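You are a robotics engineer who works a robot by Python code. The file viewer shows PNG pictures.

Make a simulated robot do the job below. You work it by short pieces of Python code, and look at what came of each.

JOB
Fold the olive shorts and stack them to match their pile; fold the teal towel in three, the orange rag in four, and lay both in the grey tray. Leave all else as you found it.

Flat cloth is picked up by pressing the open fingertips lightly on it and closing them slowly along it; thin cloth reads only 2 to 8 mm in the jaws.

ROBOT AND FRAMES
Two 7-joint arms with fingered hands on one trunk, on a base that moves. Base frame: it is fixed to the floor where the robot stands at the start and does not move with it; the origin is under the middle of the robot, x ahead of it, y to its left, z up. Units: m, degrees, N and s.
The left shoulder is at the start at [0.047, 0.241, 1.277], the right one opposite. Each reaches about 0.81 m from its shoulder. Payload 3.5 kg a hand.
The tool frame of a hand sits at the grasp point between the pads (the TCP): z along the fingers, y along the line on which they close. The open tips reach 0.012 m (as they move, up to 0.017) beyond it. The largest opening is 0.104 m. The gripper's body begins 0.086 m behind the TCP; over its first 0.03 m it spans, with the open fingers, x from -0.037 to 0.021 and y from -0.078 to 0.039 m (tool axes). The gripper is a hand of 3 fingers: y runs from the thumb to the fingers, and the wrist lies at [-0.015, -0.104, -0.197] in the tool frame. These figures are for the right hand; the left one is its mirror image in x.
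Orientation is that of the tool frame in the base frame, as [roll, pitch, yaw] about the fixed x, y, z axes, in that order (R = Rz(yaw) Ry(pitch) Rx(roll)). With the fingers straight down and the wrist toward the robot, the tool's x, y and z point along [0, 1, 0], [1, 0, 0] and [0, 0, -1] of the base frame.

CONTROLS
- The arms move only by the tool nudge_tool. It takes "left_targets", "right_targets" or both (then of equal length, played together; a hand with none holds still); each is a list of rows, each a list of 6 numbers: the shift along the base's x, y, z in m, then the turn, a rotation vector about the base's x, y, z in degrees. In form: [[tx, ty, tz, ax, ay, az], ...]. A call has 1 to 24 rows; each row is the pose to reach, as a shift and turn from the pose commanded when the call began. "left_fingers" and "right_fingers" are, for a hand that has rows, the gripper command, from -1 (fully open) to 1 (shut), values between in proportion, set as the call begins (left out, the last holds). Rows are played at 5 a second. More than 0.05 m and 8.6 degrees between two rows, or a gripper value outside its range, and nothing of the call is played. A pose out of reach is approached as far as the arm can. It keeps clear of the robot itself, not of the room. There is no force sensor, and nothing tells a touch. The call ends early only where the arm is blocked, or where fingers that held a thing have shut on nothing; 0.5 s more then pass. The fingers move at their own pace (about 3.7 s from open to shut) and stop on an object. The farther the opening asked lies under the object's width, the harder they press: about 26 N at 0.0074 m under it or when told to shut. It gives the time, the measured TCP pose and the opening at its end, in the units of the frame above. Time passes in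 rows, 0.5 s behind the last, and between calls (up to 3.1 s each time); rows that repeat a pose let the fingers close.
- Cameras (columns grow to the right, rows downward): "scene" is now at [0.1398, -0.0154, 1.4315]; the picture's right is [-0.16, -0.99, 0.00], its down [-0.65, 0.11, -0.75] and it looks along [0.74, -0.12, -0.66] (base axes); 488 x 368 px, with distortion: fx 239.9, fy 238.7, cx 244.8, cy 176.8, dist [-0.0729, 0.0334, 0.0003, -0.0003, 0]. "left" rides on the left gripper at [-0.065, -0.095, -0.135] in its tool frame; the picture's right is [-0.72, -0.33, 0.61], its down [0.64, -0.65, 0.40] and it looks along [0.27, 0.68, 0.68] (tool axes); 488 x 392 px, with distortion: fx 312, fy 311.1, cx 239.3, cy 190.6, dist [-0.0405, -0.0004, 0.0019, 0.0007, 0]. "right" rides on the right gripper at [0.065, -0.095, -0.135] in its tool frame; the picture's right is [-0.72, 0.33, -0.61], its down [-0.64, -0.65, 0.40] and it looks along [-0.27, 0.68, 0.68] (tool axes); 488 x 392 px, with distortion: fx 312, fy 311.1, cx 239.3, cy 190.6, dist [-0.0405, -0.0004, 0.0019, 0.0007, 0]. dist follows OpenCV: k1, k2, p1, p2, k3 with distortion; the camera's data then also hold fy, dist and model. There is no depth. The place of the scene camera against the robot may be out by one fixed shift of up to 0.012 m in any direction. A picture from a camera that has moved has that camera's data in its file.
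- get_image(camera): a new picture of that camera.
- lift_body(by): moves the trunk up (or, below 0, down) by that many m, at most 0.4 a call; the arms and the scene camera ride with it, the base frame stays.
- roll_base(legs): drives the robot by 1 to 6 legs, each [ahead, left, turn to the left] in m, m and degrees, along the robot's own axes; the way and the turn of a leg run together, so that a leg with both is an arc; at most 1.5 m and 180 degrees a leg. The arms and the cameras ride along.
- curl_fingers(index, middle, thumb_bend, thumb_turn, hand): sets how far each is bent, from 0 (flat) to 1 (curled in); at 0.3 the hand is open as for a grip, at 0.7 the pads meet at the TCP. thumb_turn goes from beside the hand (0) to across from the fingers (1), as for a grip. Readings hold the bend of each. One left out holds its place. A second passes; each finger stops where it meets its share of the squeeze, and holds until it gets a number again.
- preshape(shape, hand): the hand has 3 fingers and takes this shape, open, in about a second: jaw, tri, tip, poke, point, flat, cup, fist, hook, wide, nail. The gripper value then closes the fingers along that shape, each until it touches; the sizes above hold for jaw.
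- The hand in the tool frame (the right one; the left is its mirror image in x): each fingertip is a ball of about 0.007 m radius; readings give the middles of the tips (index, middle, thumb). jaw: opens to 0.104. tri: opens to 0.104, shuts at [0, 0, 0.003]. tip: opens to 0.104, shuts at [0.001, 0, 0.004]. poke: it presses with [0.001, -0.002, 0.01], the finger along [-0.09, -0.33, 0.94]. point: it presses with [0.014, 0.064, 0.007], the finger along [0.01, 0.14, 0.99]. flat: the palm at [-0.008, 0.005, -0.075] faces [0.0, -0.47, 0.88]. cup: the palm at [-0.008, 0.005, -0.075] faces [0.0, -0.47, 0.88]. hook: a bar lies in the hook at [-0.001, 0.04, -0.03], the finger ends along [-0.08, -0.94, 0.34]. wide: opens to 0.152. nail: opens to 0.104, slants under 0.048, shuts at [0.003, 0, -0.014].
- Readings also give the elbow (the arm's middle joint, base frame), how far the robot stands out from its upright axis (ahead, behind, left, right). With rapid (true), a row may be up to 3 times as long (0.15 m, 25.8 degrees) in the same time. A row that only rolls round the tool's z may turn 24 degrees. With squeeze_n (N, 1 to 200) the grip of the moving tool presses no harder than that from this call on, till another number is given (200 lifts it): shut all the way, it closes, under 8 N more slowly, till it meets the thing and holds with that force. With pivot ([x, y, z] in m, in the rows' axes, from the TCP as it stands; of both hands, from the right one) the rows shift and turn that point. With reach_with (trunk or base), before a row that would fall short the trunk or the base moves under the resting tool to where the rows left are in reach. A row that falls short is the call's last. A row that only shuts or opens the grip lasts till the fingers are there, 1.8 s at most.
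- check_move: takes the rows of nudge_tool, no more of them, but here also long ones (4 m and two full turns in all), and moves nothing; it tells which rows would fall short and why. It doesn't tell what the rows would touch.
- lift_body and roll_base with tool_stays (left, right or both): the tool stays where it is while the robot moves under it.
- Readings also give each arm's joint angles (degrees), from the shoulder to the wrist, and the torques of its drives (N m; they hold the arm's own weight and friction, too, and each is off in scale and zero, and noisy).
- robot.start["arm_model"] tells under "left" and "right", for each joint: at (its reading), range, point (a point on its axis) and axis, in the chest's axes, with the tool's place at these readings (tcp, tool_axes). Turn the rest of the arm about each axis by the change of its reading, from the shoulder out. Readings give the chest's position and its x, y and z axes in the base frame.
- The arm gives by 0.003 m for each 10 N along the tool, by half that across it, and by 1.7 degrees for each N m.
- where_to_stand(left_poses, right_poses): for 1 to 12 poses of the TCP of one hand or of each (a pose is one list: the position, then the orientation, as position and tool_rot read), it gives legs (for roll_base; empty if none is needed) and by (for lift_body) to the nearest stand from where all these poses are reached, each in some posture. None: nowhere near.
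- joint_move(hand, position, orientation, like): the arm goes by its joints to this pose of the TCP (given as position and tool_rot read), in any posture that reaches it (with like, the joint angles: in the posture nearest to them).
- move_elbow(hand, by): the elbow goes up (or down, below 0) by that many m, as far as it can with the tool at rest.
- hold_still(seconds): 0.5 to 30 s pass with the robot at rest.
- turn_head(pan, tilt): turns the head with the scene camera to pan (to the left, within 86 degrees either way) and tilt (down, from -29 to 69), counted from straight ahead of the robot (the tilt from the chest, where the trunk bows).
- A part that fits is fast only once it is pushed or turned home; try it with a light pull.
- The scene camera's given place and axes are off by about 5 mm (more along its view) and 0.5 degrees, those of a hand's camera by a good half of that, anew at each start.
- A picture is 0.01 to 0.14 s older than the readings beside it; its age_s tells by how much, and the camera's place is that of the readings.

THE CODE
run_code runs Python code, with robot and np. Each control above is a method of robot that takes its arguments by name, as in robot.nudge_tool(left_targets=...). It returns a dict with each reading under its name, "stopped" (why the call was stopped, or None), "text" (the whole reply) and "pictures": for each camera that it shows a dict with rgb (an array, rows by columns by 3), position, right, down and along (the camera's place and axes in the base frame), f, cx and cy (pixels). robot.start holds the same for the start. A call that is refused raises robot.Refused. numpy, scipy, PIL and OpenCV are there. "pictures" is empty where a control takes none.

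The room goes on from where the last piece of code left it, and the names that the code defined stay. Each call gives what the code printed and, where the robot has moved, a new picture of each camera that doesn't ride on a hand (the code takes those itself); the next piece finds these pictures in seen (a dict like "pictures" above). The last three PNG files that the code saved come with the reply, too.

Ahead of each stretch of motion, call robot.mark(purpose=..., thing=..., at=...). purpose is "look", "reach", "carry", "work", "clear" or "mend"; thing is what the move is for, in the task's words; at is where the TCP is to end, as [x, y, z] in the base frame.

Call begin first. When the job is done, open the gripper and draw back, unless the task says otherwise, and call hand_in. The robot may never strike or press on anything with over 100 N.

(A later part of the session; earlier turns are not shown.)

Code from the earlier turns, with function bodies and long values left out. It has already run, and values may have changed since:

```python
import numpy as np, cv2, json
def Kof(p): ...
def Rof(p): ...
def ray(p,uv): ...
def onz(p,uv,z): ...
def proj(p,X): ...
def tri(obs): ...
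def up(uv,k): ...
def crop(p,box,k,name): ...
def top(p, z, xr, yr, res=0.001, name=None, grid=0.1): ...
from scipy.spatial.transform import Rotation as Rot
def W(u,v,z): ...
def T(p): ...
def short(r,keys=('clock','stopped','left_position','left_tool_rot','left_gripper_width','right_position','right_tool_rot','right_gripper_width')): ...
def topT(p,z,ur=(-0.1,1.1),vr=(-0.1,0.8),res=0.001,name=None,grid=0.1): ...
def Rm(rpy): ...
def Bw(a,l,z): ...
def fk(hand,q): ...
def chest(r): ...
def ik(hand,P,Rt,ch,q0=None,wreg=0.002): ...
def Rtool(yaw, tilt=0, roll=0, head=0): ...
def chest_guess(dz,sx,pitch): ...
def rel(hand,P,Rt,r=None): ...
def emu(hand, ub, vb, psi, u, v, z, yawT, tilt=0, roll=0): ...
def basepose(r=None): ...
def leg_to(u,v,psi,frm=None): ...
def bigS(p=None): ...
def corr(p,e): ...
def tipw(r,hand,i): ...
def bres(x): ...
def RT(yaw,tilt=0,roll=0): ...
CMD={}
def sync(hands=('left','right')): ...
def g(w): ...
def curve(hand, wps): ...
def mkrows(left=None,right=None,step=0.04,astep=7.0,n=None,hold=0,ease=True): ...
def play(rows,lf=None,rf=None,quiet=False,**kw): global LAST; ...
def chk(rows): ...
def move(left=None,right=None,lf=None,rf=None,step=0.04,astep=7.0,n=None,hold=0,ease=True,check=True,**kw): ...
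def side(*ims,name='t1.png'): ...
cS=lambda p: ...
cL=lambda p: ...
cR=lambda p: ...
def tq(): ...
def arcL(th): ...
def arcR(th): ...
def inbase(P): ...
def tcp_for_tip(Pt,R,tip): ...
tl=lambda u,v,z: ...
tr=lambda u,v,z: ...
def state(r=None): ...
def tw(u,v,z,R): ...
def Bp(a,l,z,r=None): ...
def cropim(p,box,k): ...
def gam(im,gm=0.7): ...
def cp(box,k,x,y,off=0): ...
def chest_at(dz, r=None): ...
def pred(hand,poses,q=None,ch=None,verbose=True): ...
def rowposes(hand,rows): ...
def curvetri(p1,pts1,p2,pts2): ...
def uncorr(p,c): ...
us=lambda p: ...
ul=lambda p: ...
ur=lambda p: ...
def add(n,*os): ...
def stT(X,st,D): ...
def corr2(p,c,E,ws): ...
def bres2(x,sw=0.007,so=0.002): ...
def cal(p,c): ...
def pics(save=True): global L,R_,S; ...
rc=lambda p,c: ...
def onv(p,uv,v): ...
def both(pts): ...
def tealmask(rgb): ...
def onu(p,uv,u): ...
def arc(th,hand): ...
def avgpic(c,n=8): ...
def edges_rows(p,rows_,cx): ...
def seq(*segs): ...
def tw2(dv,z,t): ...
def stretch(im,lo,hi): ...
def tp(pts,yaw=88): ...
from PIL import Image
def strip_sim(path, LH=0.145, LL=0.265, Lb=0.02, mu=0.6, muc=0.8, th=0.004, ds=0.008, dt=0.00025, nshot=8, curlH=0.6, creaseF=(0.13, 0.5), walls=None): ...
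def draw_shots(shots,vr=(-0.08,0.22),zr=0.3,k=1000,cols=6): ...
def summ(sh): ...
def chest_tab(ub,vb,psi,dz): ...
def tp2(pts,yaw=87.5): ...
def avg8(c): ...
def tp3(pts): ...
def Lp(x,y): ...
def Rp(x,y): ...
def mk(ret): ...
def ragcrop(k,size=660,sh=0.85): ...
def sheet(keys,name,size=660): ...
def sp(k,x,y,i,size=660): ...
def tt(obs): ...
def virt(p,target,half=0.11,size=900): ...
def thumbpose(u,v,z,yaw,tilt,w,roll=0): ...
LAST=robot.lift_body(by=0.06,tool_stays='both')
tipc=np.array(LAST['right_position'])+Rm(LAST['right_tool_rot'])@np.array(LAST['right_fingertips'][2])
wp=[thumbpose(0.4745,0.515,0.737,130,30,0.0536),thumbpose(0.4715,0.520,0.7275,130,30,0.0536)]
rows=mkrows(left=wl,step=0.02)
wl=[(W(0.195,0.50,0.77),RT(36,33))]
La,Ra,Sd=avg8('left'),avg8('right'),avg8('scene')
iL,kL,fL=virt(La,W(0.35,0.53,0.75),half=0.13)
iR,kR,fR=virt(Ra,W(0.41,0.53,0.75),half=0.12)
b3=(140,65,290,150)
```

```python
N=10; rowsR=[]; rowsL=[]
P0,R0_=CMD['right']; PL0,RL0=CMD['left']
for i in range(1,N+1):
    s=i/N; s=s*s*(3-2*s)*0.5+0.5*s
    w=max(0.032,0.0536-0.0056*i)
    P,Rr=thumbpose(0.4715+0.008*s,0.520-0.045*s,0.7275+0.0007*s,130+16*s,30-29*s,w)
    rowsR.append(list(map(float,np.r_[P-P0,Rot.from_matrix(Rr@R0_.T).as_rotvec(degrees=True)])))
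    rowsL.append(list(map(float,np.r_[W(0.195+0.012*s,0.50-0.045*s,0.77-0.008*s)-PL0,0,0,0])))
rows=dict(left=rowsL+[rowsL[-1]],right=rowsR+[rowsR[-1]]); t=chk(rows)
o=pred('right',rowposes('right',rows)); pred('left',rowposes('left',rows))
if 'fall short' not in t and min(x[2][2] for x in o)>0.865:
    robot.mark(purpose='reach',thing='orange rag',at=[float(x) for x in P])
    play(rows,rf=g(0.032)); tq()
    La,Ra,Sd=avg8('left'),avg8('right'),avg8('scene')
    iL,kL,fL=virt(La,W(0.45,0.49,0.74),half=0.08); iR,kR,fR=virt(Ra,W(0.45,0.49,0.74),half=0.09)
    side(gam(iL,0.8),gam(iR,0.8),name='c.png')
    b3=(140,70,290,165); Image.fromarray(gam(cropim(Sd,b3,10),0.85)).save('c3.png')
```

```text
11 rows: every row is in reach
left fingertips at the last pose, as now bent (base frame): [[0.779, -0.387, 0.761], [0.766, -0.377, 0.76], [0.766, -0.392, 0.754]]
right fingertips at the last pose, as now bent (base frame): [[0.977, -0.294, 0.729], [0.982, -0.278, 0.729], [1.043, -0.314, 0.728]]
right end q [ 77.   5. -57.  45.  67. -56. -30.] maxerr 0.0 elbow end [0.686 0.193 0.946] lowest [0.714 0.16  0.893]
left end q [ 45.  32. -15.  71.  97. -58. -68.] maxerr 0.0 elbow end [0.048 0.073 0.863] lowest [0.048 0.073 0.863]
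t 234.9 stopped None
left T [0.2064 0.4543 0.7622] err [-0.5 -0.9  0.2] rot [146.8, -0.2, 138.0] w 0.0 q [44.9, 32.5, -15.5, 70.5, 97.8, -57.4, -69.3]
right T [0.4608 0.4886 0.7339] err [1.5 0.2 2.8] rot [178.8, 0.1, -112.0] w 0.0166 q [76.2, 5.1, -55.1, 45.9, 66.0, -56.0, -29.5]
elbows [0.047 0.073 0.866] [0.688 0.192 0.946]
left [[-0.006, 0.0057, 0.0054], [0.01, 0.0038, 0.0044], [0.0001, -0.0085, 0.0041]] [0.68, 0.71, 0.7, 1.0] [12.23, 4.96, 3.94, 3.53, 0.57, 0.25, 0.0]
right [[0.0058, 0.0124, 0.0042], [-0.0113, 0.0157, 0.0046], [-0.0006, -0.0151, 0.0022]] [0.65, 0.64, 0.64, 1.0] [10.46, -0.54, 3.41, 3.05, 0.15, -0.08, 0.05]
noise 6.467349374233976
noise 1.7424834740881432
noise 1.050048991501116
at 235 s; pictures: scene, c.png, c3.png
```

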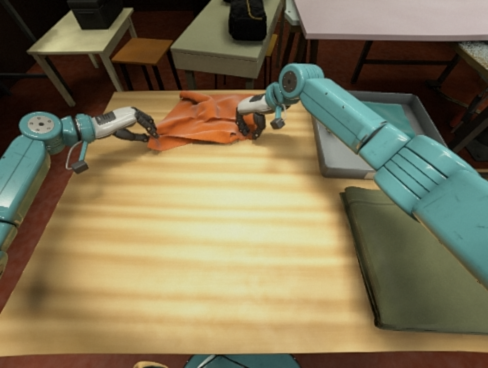

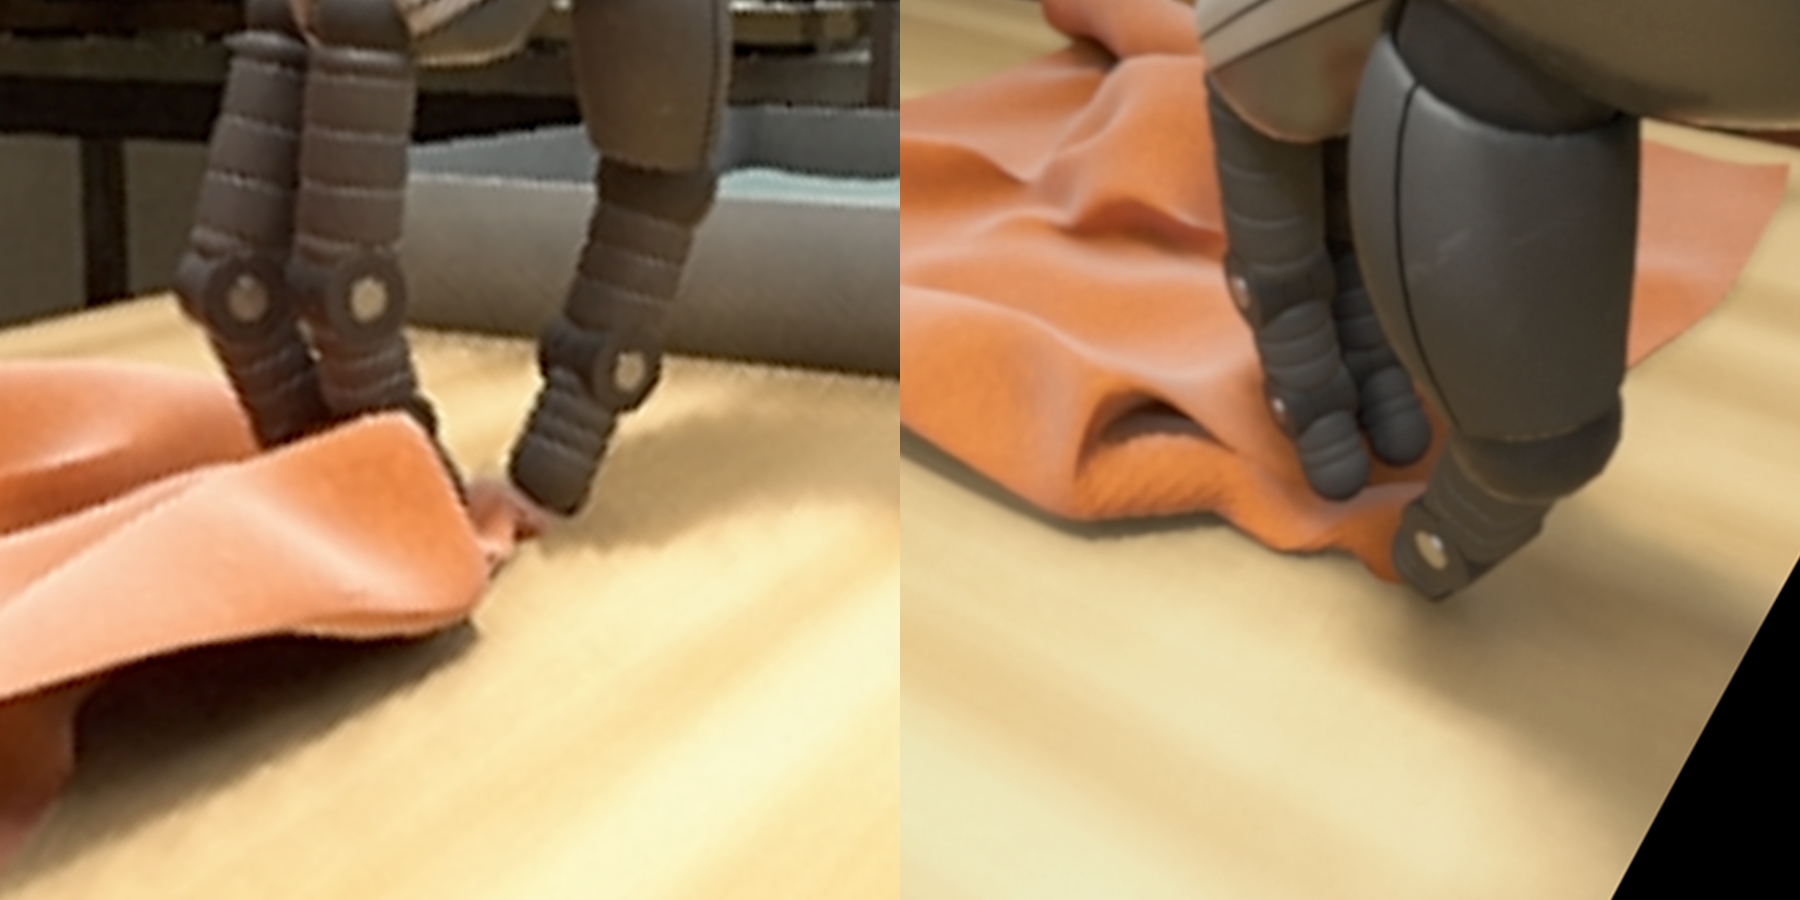

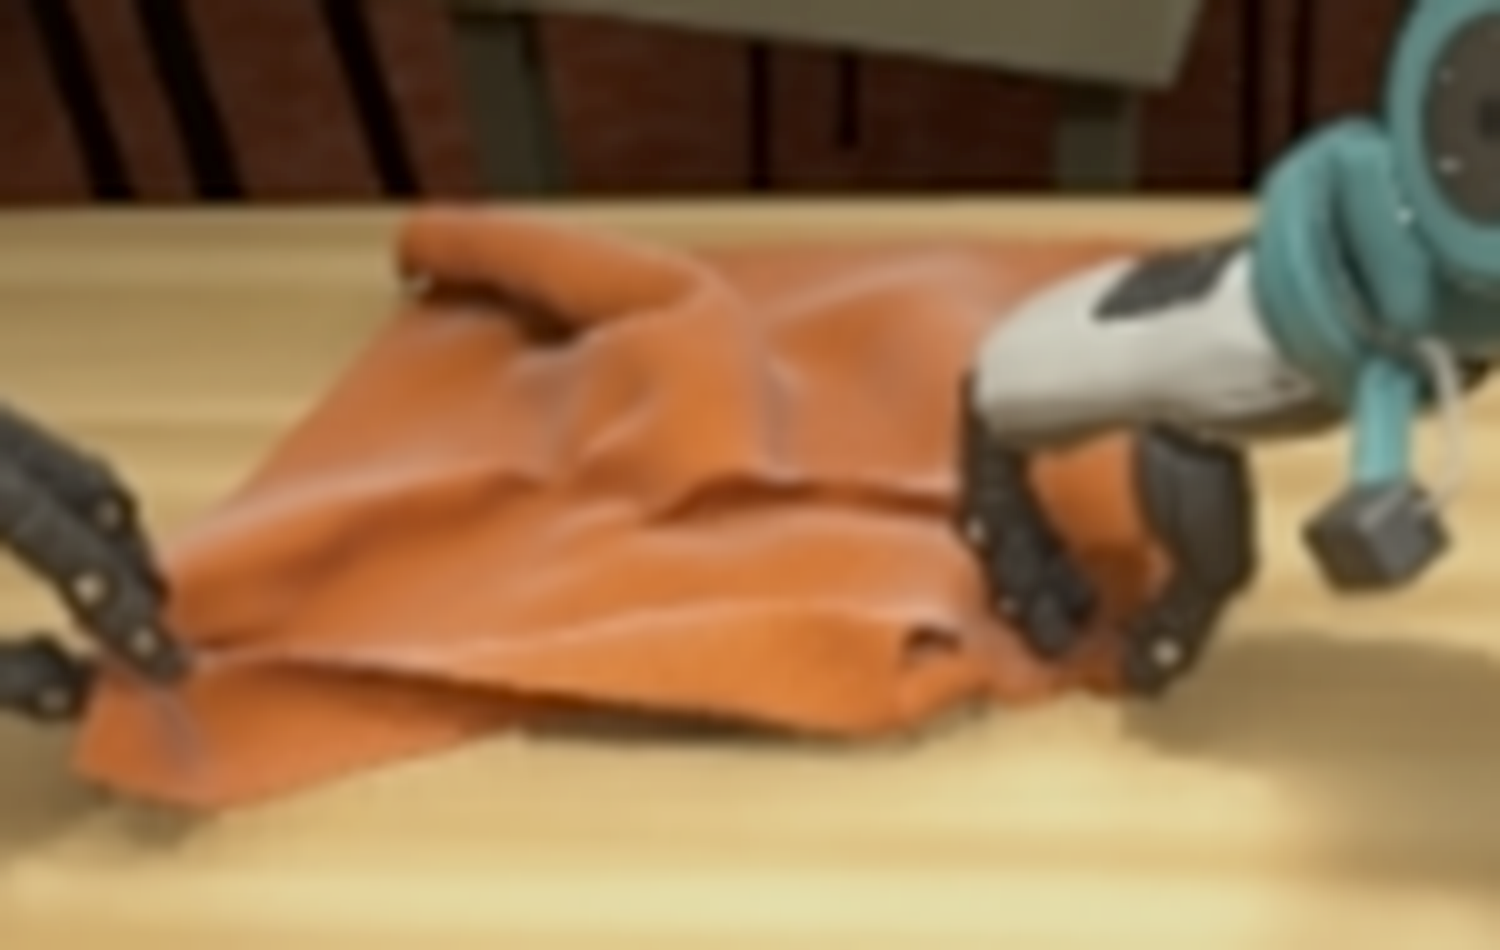

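```python
P,Rr=CMD['right']
robot.mark(purpose='reach',thing='orange rag',at=[float(x) for x in P])
move(right=[(P,Rr)],n=1,hold=5,rf=1.0); tq()
move(right=[(P+np.array([0,0,0.03]),RT(140,8))],n=4)
La,Ra,Sd=avg8('left'),avg8('right'),avg8('scene')
iL,kL,fL=virt(La,W(0.45,0.49,0.75),half=0.08); iR,kR,fR=virt(Ra,W(0.45,0.49,0.755),half=0.07)
side(gam(iL,0.8),gam(iR,0.8),name='c.png')
```

```text
t 236.8 stopped None
left T [0.2065 0.4543 0.7625] err [-0.4 -0.8  0.5] rot [146.8, -0.2, 138.0] w 0.0 q [44.9, 32.5, -15.5, 70.5, 97.8, -57.4, -69.3]
right T [0.4607 0.4881 0.7331] err [ 1.6 -0.3  2. ] rot [178.8, 0.0, -112.1] w 0.0 q [76.1, 5.1, -55.2, 46.1, 65.9, -56.0, -29.3]
elbows [0.047 0.073 0.866] [0.687 0.191 0.945]
left [[-0.006, 0.0057, 0.0054], [0.01, 0.0038, 0.0044], [0.0001, -0.0085, 0.0041]] [0.68, 0.71, 0.7, 1.0] [11.81, 4.92, 3.71, 3.5, 0.54, 0.31, 0.01]
right [[0.0064, 0.0005, 0.0027], [-0.0121, 0.0059, 0.0033], [-0.003, 0.0047, 0.0006]] [0.71, 0.7, 0.7, 1.0] [11.72, -0.54, 4.11, 3.59, 0.09, 0.15, 0.06]
!! clock: 237.9
left_position: [0.7695, -0.3881, 0.7625]
left_tool_rot: [146.8, -0.2, 138.0]
left_gripper_width: 0.0
left_shape: jaw
left_bend: [0.68, 0.71, 0.7, 1.0]
left_fingertips: [[-0.006, 0.0057, 0.0054], [0.01, 0.0038, 0.0044], [0.0001, -0.0085, 0.0041]]
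left_joint angles: [44.9, 32.5, -15.5, 70.5, 97.9, -57.4, -69.3]
left_joint torques: [11.96, 4.9, 3.78, 3.93, 0.48, 0.36, 0.07]
left_elbow: [0.694, -0.795, 0.866]
right_position: [1.011, -0.3017, 0.7599]
right_tool_rot: [172.5, 0.0, -117.6]
right_gripper_width: 0.0
right_shape: jaw
right_bend: [0.71, 0.7, 0.7, 1.0]
right_fingertips: [[0.00
t 237.9 stopped stopped in row 4 (right hand): the held thing left the tool; the commanded pose is now the measured one
left T [0.2067 0.4545 0.7625] err [-0.2 -0.6  0.5] rot [146.8, -0.2, 138.0] w 0.0 q [44.9, 32.5, -15.5, 70.5, 97.9, -57.4, -69.3]
right T [0.461  0.4879 0.7599] err [ 1.9 -0.4 -1.2] rot [172.5, 0.0, -117.6] w 0.0 q [72.5, 11.4, -54.0, 61.1, 60.3, -53.2, -16.4]
elbows [0.047 0.073 0.866] [0.721 0.181 0.93 ]
noise 8.070443394832822
noise 4.249419008883136
noise 1.0497616193102013
at 239 s; pictures: scene, c.png
```

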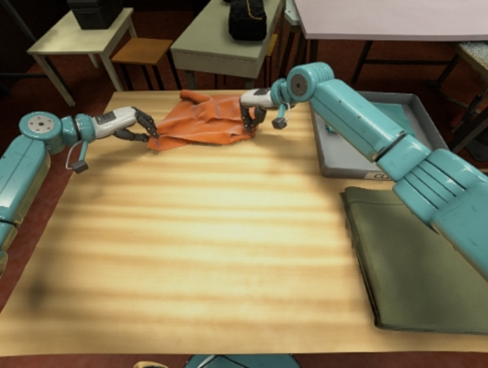

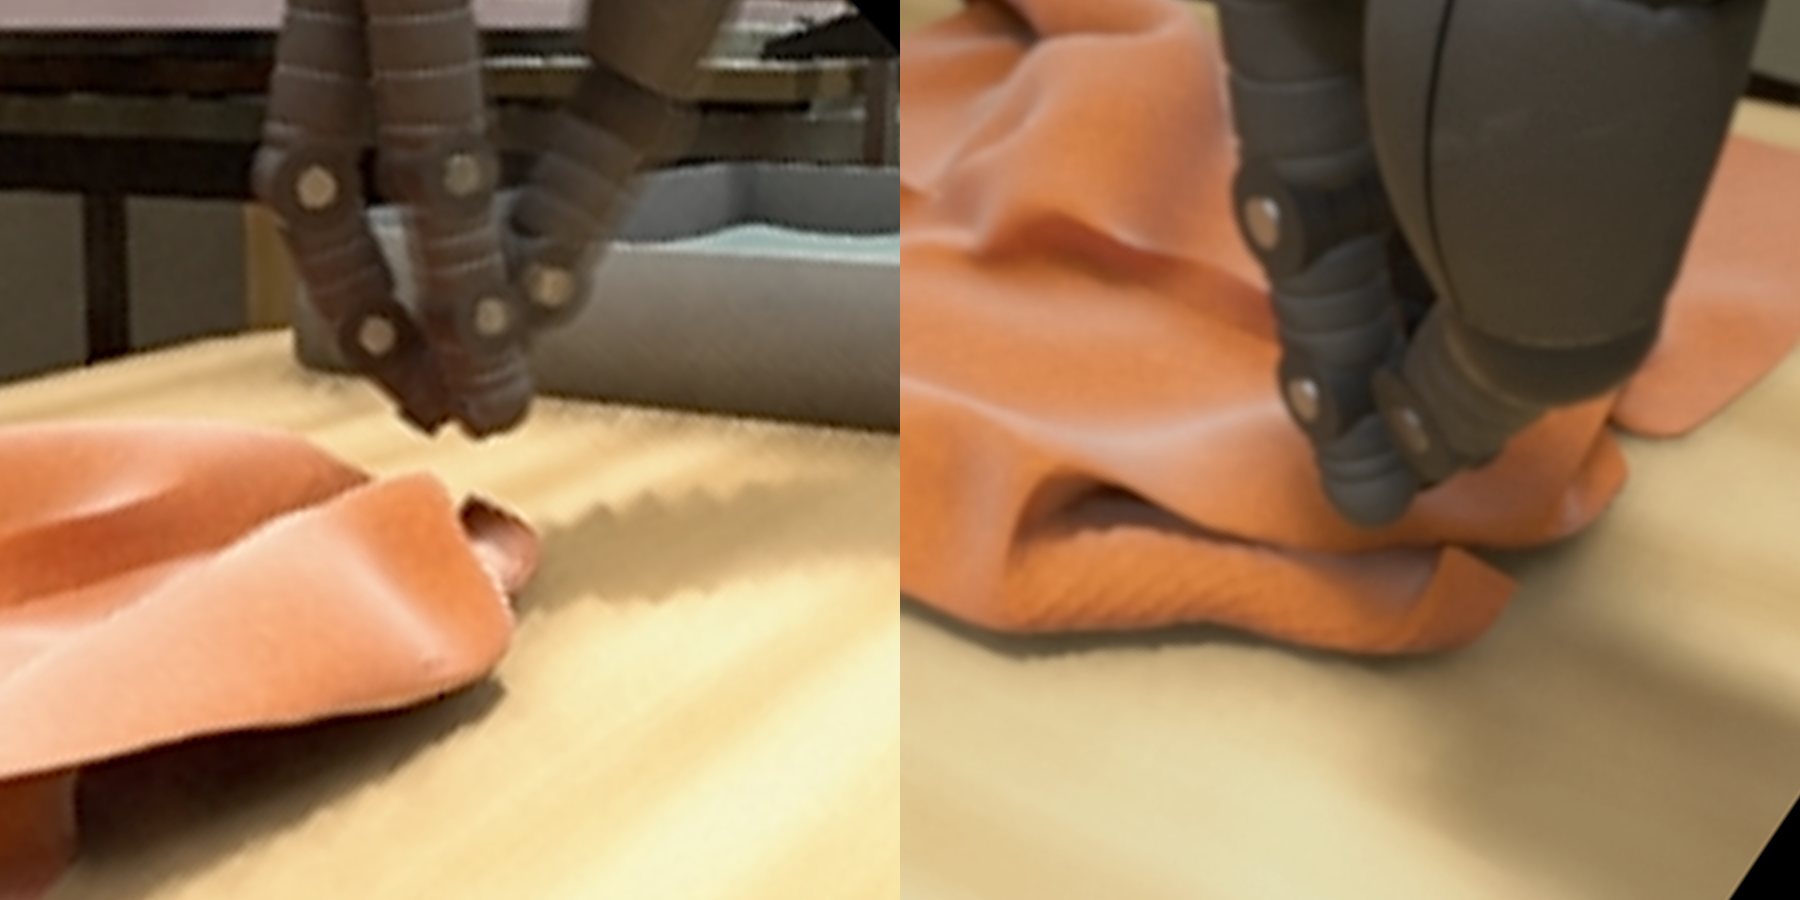

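```python
sync(['right'])
La,Ra,Sd=avg8('left'),avg8('right'),avg8('scene')
iL,kL,fL=virt(La,W(0.455,0.485,0.735),half=0.05); iR,kR,fR=virt(Ra,W(0.455,0.485,0.735),half=0.05)
side(gam(iL,0.8),gam(iR,0.8),name='c.png')
b3=(140,70,290,165); Image.fromarray(gam(cropim(Sd,b3,10),0.85)).save('c3.png'); pics()
print(T(La['position']),T(Ra['position']))
```

```text
noise 3.9576032960568854
noise 2.492190962560013
noise 1.0487438721466935
[0.12318067 0.31047699 0.82340977] [0.50661199 0.36766749 0.87889968]
at 239 s; pictures: c.png, c3.png, h.png
```

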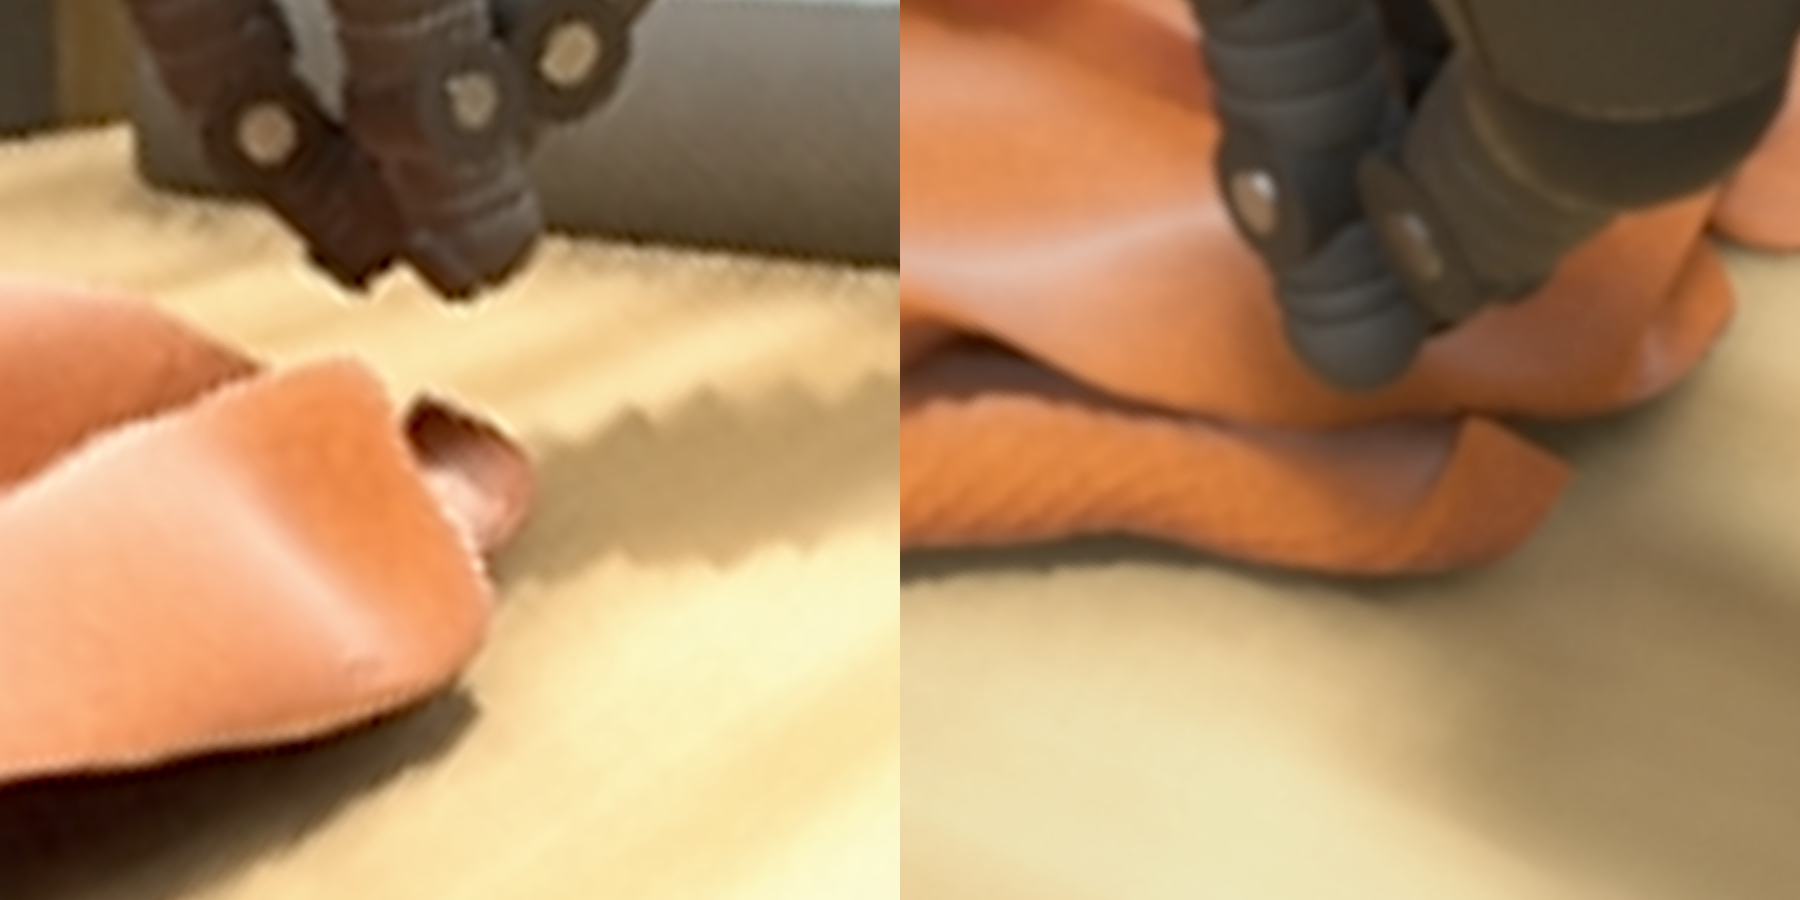

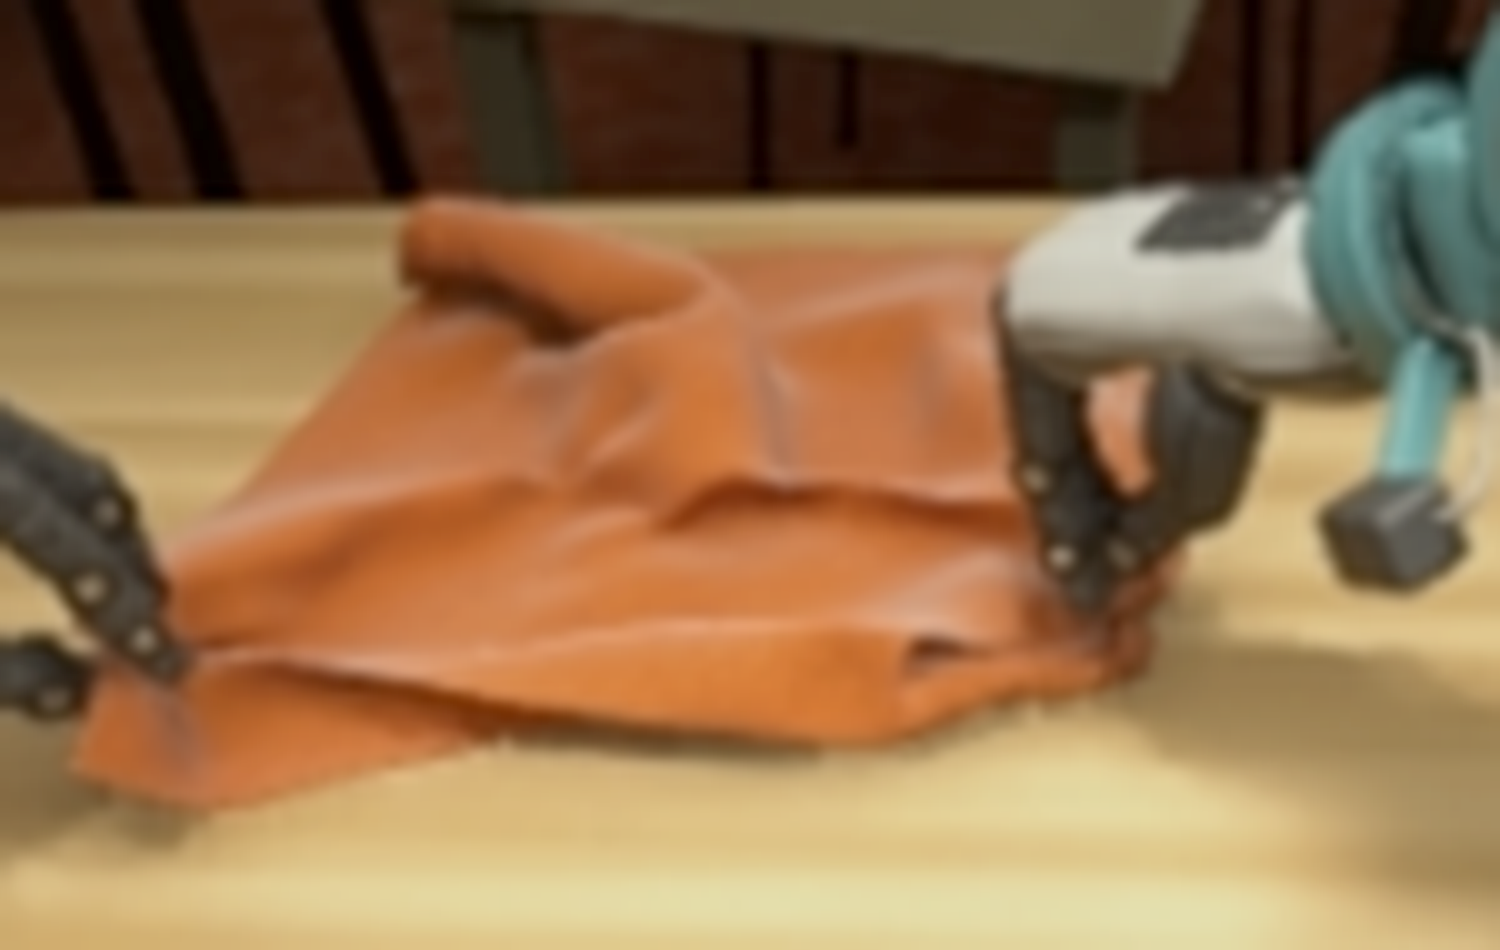

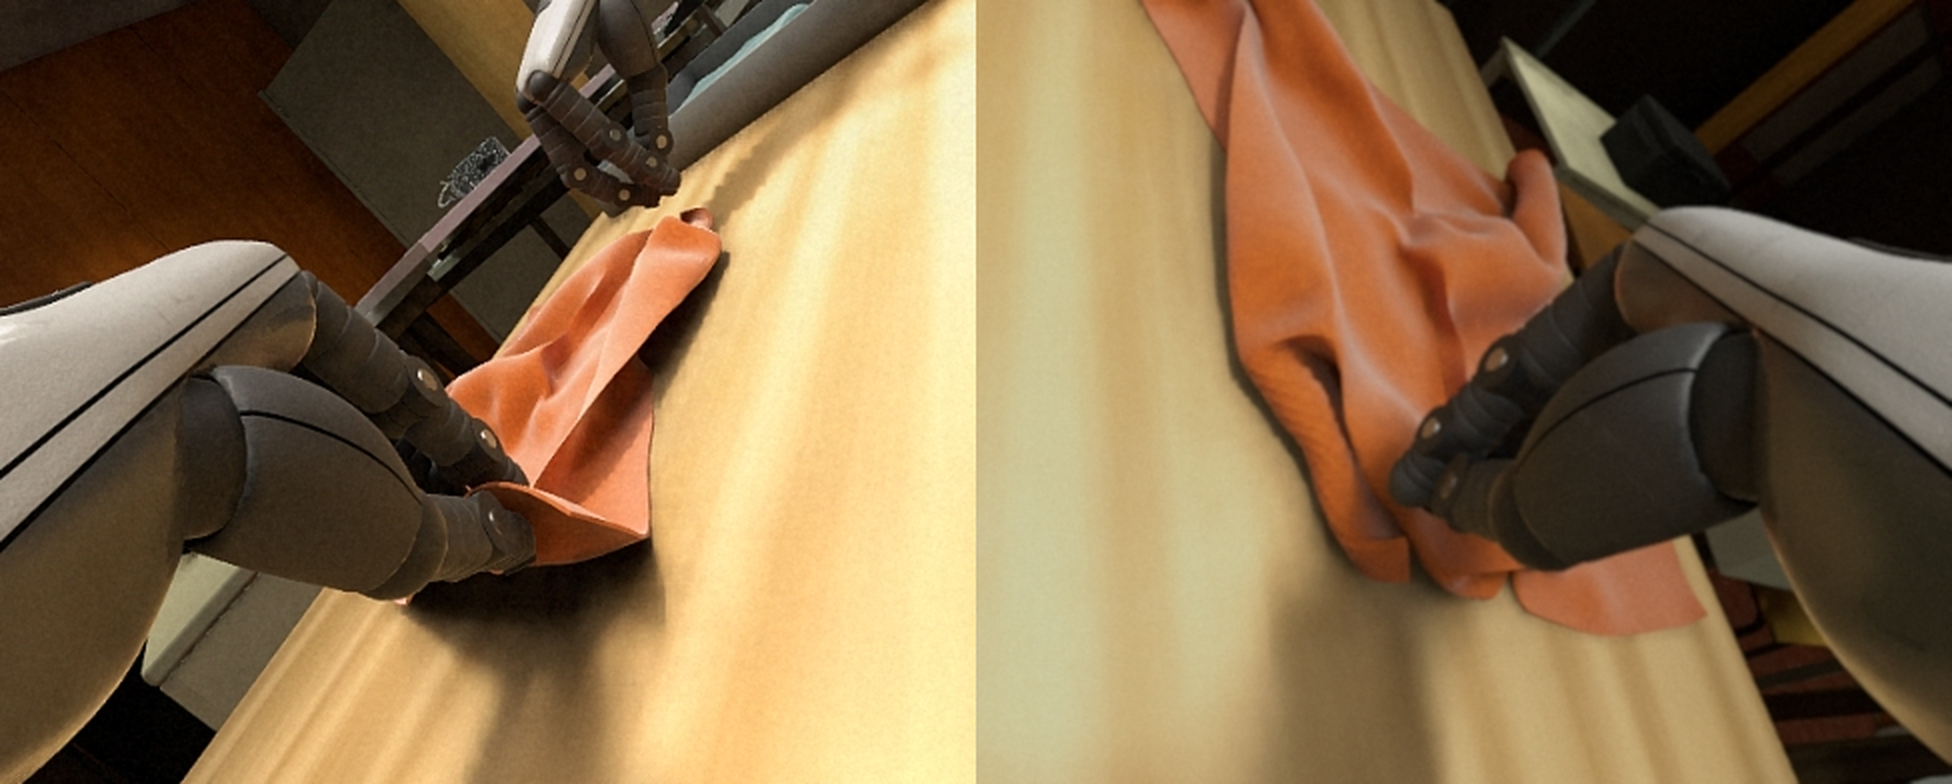

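```python
print('apex',tt([(La,kL(422,400)),(Ra,kR(1470,418,900))]))
print('tip?',tt([(La,kL(530,465)),(Ra,kR(1578,467,900))]),tt([(La,kL(500,432)),(Ra,kR(1578,467,900))]),tt([(Sd,cp(b3,10,1148,660)),(Ra,kR(1578,467,900))]))
print('edge',tt([(La,kL(505,545)),(Ra,kR(1480,565,900))]))
for p in [(1578,467),(1530,530),(1480,565),(1380,572),(1250,553),(1110,533),(950,547),(1470,418),(1250,425),(1600,420),(1735,290)]:
    print(p,T(onz(Ra,kR(*p,900),0.723)).round(4),T(onz(Ra,kR(*p,900),0.735)).round(4))
print('D',T(onz(Ra,up((1705-976,615),2),0.723)),'Aedge',T(onz(Sd,cp(b3,10,75,770),0.755)),'far',T(onz(Sd,cp(b3,10,900,245),0.724)),T(onz(Sd,cp(b3,10,410,290),0.724)))
topT(Ra,0.728,(0.33,0.56),(0.42,0.66),0.00025,'c.png',0.02)
```

```text
apex (array([0.4658, 0.4938, 0.7372]), [0.0007, 0.0007])
tip? (array([0.4795, 0.4909, 0.7306]), [0.0044, 0.0044]) (array([0.4791, 0.4925, 0.7326]), [0.0018, 0.0018]) (array([0.4742, 0.5174, 0.7019]), [0.0034, 0.0034])
edge (array([0.4708, 0.4863, 0.7204]), [0.0003, 0.0003])
(1578, 467) [0.4767 0.5033 0.723 ] [0.479  0.4928 0.735 ]
(1530, 530) [0.4747 0.4918 0.723 ] [0.4772 0.4823 0.735 ]
(1480, 565) [0.4713 0.4847 0.723 ] [0.474  0.4757 0.735 ]
(1380, 572) [0.4613 0.4792 0.723 ] [0.4647 0.4706 0.735 ]
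(1250, 553) [0.4466 0.4758 0.723 ] [0.4512 0.4674 0.735 ]
(1110, 533) [0.4305 0.4719 0.723 ] [0.4364 0.4639 0.735 ]
(950, 547) [0.4147 0.4627 0.723 ] [0.4218 0.4554 0.735 ]
(1470, 418) [0.462  0.5055 0.723 ] [0.4655 0.4949 0.735 ]
(1250, 425) [0.4379 0.4936 0.723 ] [0.4432 0.4839 0.735 ]
(1600, 420) [0.4767 0.5116 0.723 ] [0.479  0.5005 0.735 ]
(1735, 290) [0.4856 0.5409 0.723 ] [0.4872 0.5275 0.735 ]
D [0.51560627 0.68538128 0.723     ] Aedge [0.19727503 0.42085165 0.755     ] far [0.39634899 0.68214251 0.724     ] [0.23816846 0.65904838 0.724     ]
at 239 s; pictures: c.png
```

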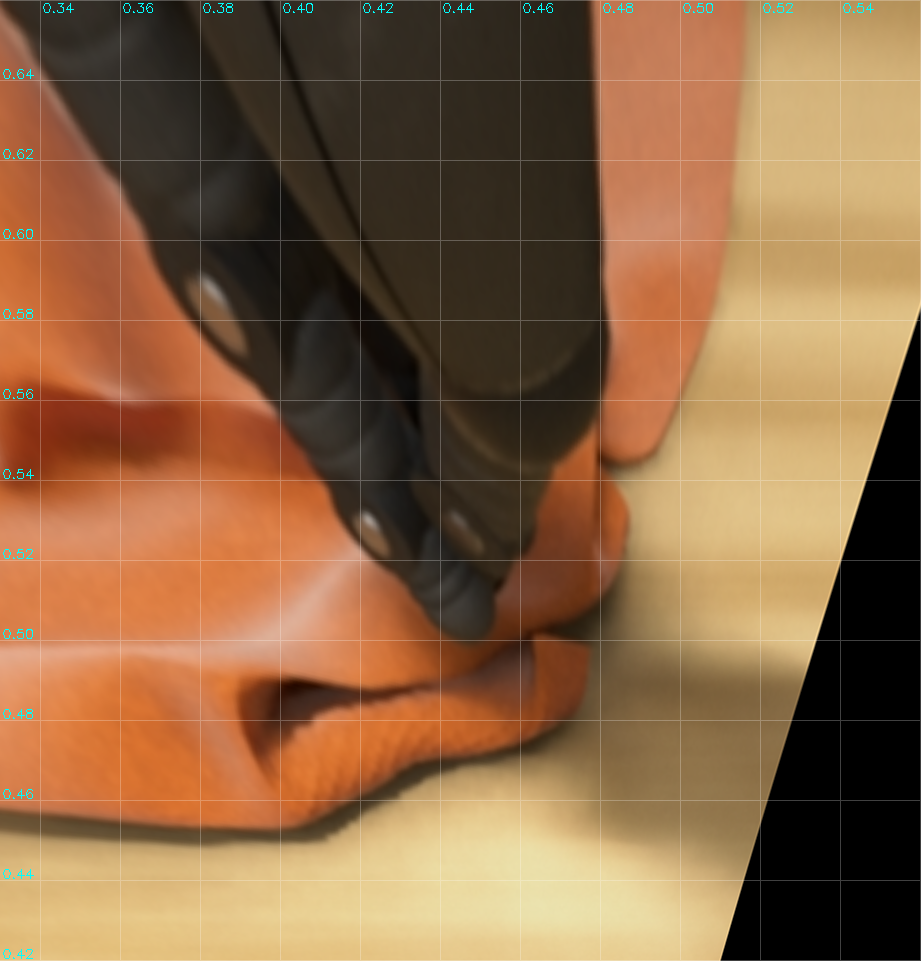

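```python
robot.mark(purpose='mend',thing='orange rag',at=[float(x) for x in thumbpose(0.466,0.491,0.7275,118,26,0.05)[0]])
move(right=[thumbpose(0.470,0.480,0.752,122,22,0.05)],rf=g(0.05),n=8,quiet=True)
LAST=robot.lift_body(by=0.08,tool_stays='both'); print(LAST['stopped']); sync(); state()
wp=[thumbpose(0.467,0.486,0.740,119,25,0.05),thumbpose(0.465,0.491,0.7275,118,26,0.05)]
rows=mkrows(right=wp+[thumbpose(0.485,0.405,0.7275,118,26,0.05)]); t=chk(rows); o=pred('right',rowposes('right',rows))
La,Ra=avg8('left'),avg8('right')
iL,kL,fL=virt(La,W(0.455,0.485,0.745),half=0.06); iR,kR,fR=virt(Ra,W(0.455,0.485,0.745),half=0.06)
side(gam(iL,0.8),gam(iR,0.8),name='c.png')
```

```text
None
t 242.6 stopped None
left T [0.2069 0.4548 0.7618] err [0. 0. 0.] rot [146.8, -0.2, 138.0] w 0.0 q [50.4, 22.3, -15.5, 36.5, 102.4, -60.7, -95.1]
right T [0.4539 0.5057 0.7669] err [0. 0. 0.] rot [158.0, -0.1, -135.8] w 0.0498 q [59.9, 5.7, -56.2, 47.4, 40.6, -22.1, 3.0]
elbows [0.096 0.094 0.96 ] [0.69  0.131 0.975]
4 rows: every row is in reach
right fingertips at the last pose, as now bent (base frame): [[1.008, -0.336, 0.755], [1.021, -0.325, 0.755], [1.051, -0.377, 0.727]]
right end q [ 36.  10. -40.  76.  12. -29.  14.] maxerr 0.0 elbow end [0.718 0.042 0.897] lowest [0.718 0.042 0.897]
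noise 5.229287108260385
noise 2.1148946135653577
at 243 s; pictures: scene, c.png
```

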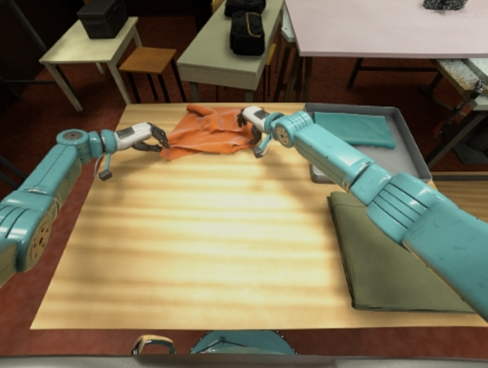

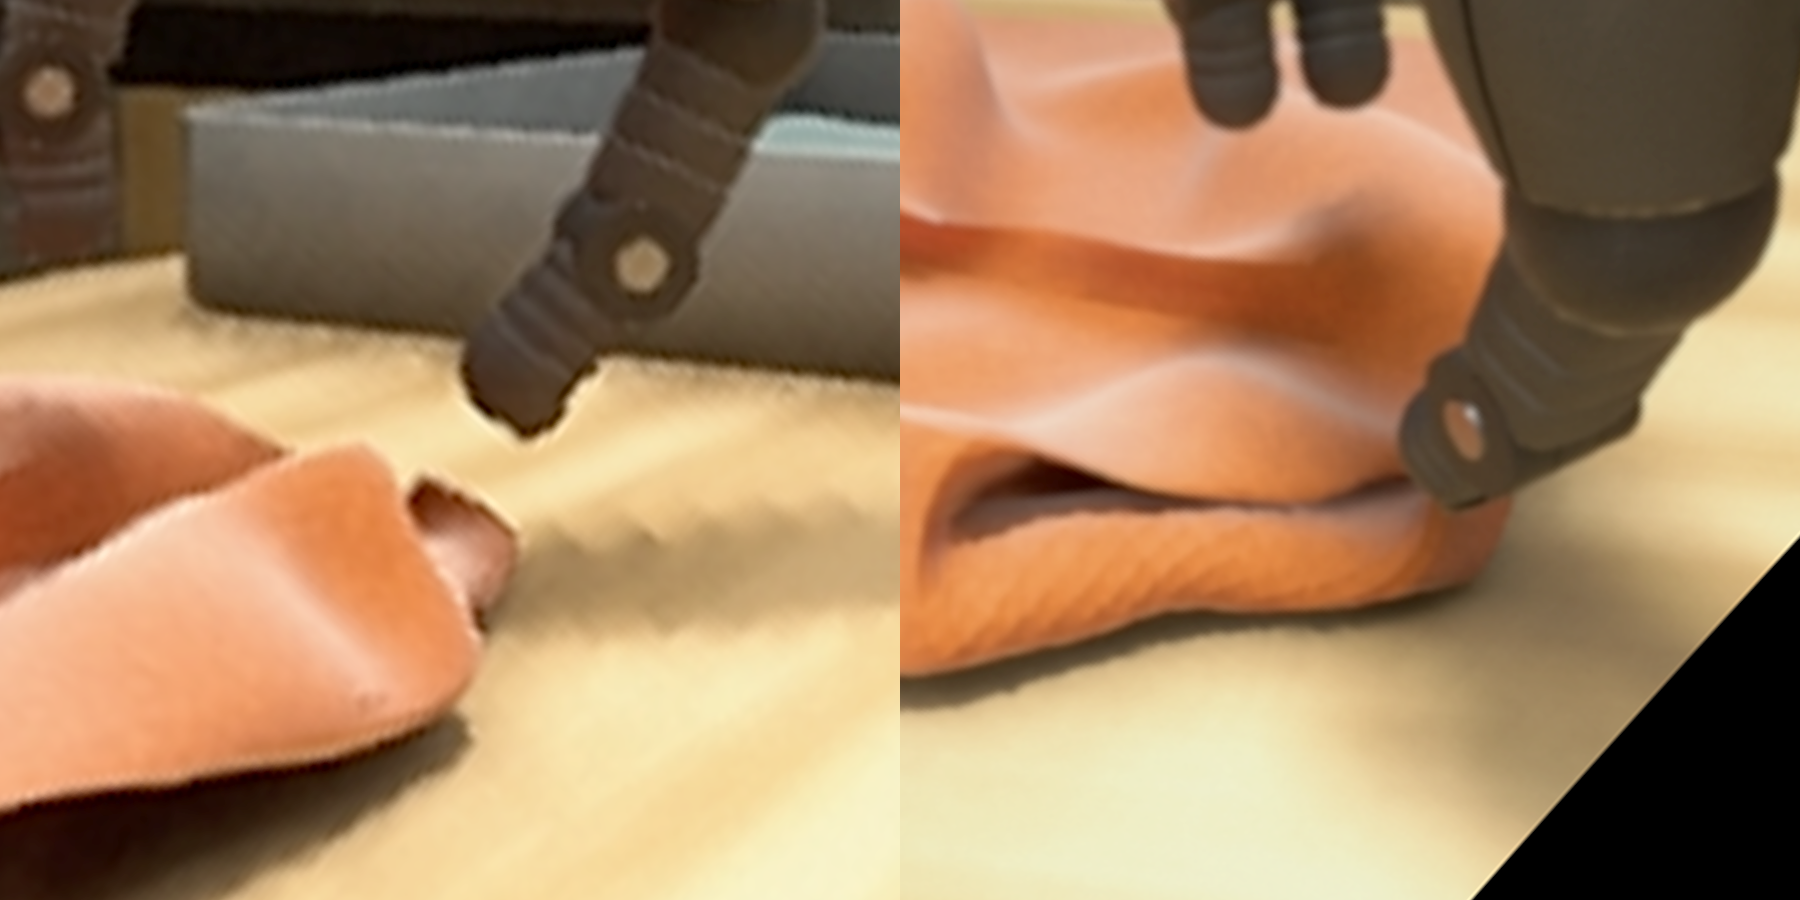

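```python
wp=[thumbpose(0.457,0.485,0.742,119,25,0.05),thumbpose(0.4555,0.4885,0.7285,118,26,0.05)]
rows=seq(dict(right=wp,n=4,hold=1),dict(right=[thumbpose(0.474,0.405,0.7285,118,26,0.05)],n=9))
t=chk(rows)
robot.mark(purpose='mend',thing='orange rag',at=[float(x) for x in thumbpose(0.474,0.405,0.7285,118,26,0.05)[0]])
play(rows); tq()
La,Ra,Sd=avg8('left'),avg8('right'),avg8('scene')
iL,kL,fL=virt(La,W(0.44,0.44,0.74),half=0.09); iR,kR,fR=virt(Ra,W(0.45,0.44,0.74),half=0.09)
side(gam(iL,0.8),gam(iR,0.8),name='c.png')
b3=(150,90,290,185); Image.fromarray(gam(cropim(Sd,b3,10),0.85)).save('c3.png')
```

```text
14 rows: every row is in reach
right fingertips at the last pose, as now bent (base frame): [[0.997, -0.339, 0.756], [1.01, -0.328, 0.756], [1.04, -0.38, 0.728]]
t 245.8 stopped None
left T [0.2068 0.4546 0.7623] err [ 0.  -0.2  0.5] rot [146.8, -0.2, 138.0] w 0.0 q [50.3, 22.3, -15.5, 36.6, 102.3, -60.7, -95.0]
right T [0.4591 0.4311 0.7479] err [-1.4  0.2  2.5] rot [153.9, 0.2, -139.8] w 0.0499 q [36.8, 8.5, -40.4, 75.1, 9.2, -29.4, 15.6]
elbows [0.095 0.093 0.96 ] [0.71  0.045 0.898]
left [[-0.0061, 0.0046, 0.0048], [0.01, 0.0038, 0.0044], [0.0001, -0.0085, 0.0041]] [0.68, 0.71, 0.7, 1.0] [13.54, 3.93, 2.7, 3.93, 0.52, 0.12, 0.0]
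right [[0.0064, 0.0317, 0.0041], [-0.0115, 0.0319, 0.0045], [0.0004, -0.0332, 0.0028]] [0.51, 0.51, 0.51, 1.0] [6.73, -0.26, 2.83, 4.41, -0.03, 0.03, 0.01]
noise 5.445511548511524
noise 3.071530649372197
noise 1.0491045641036556
at 246 s; pictures: scene, c.png, c3.png
```

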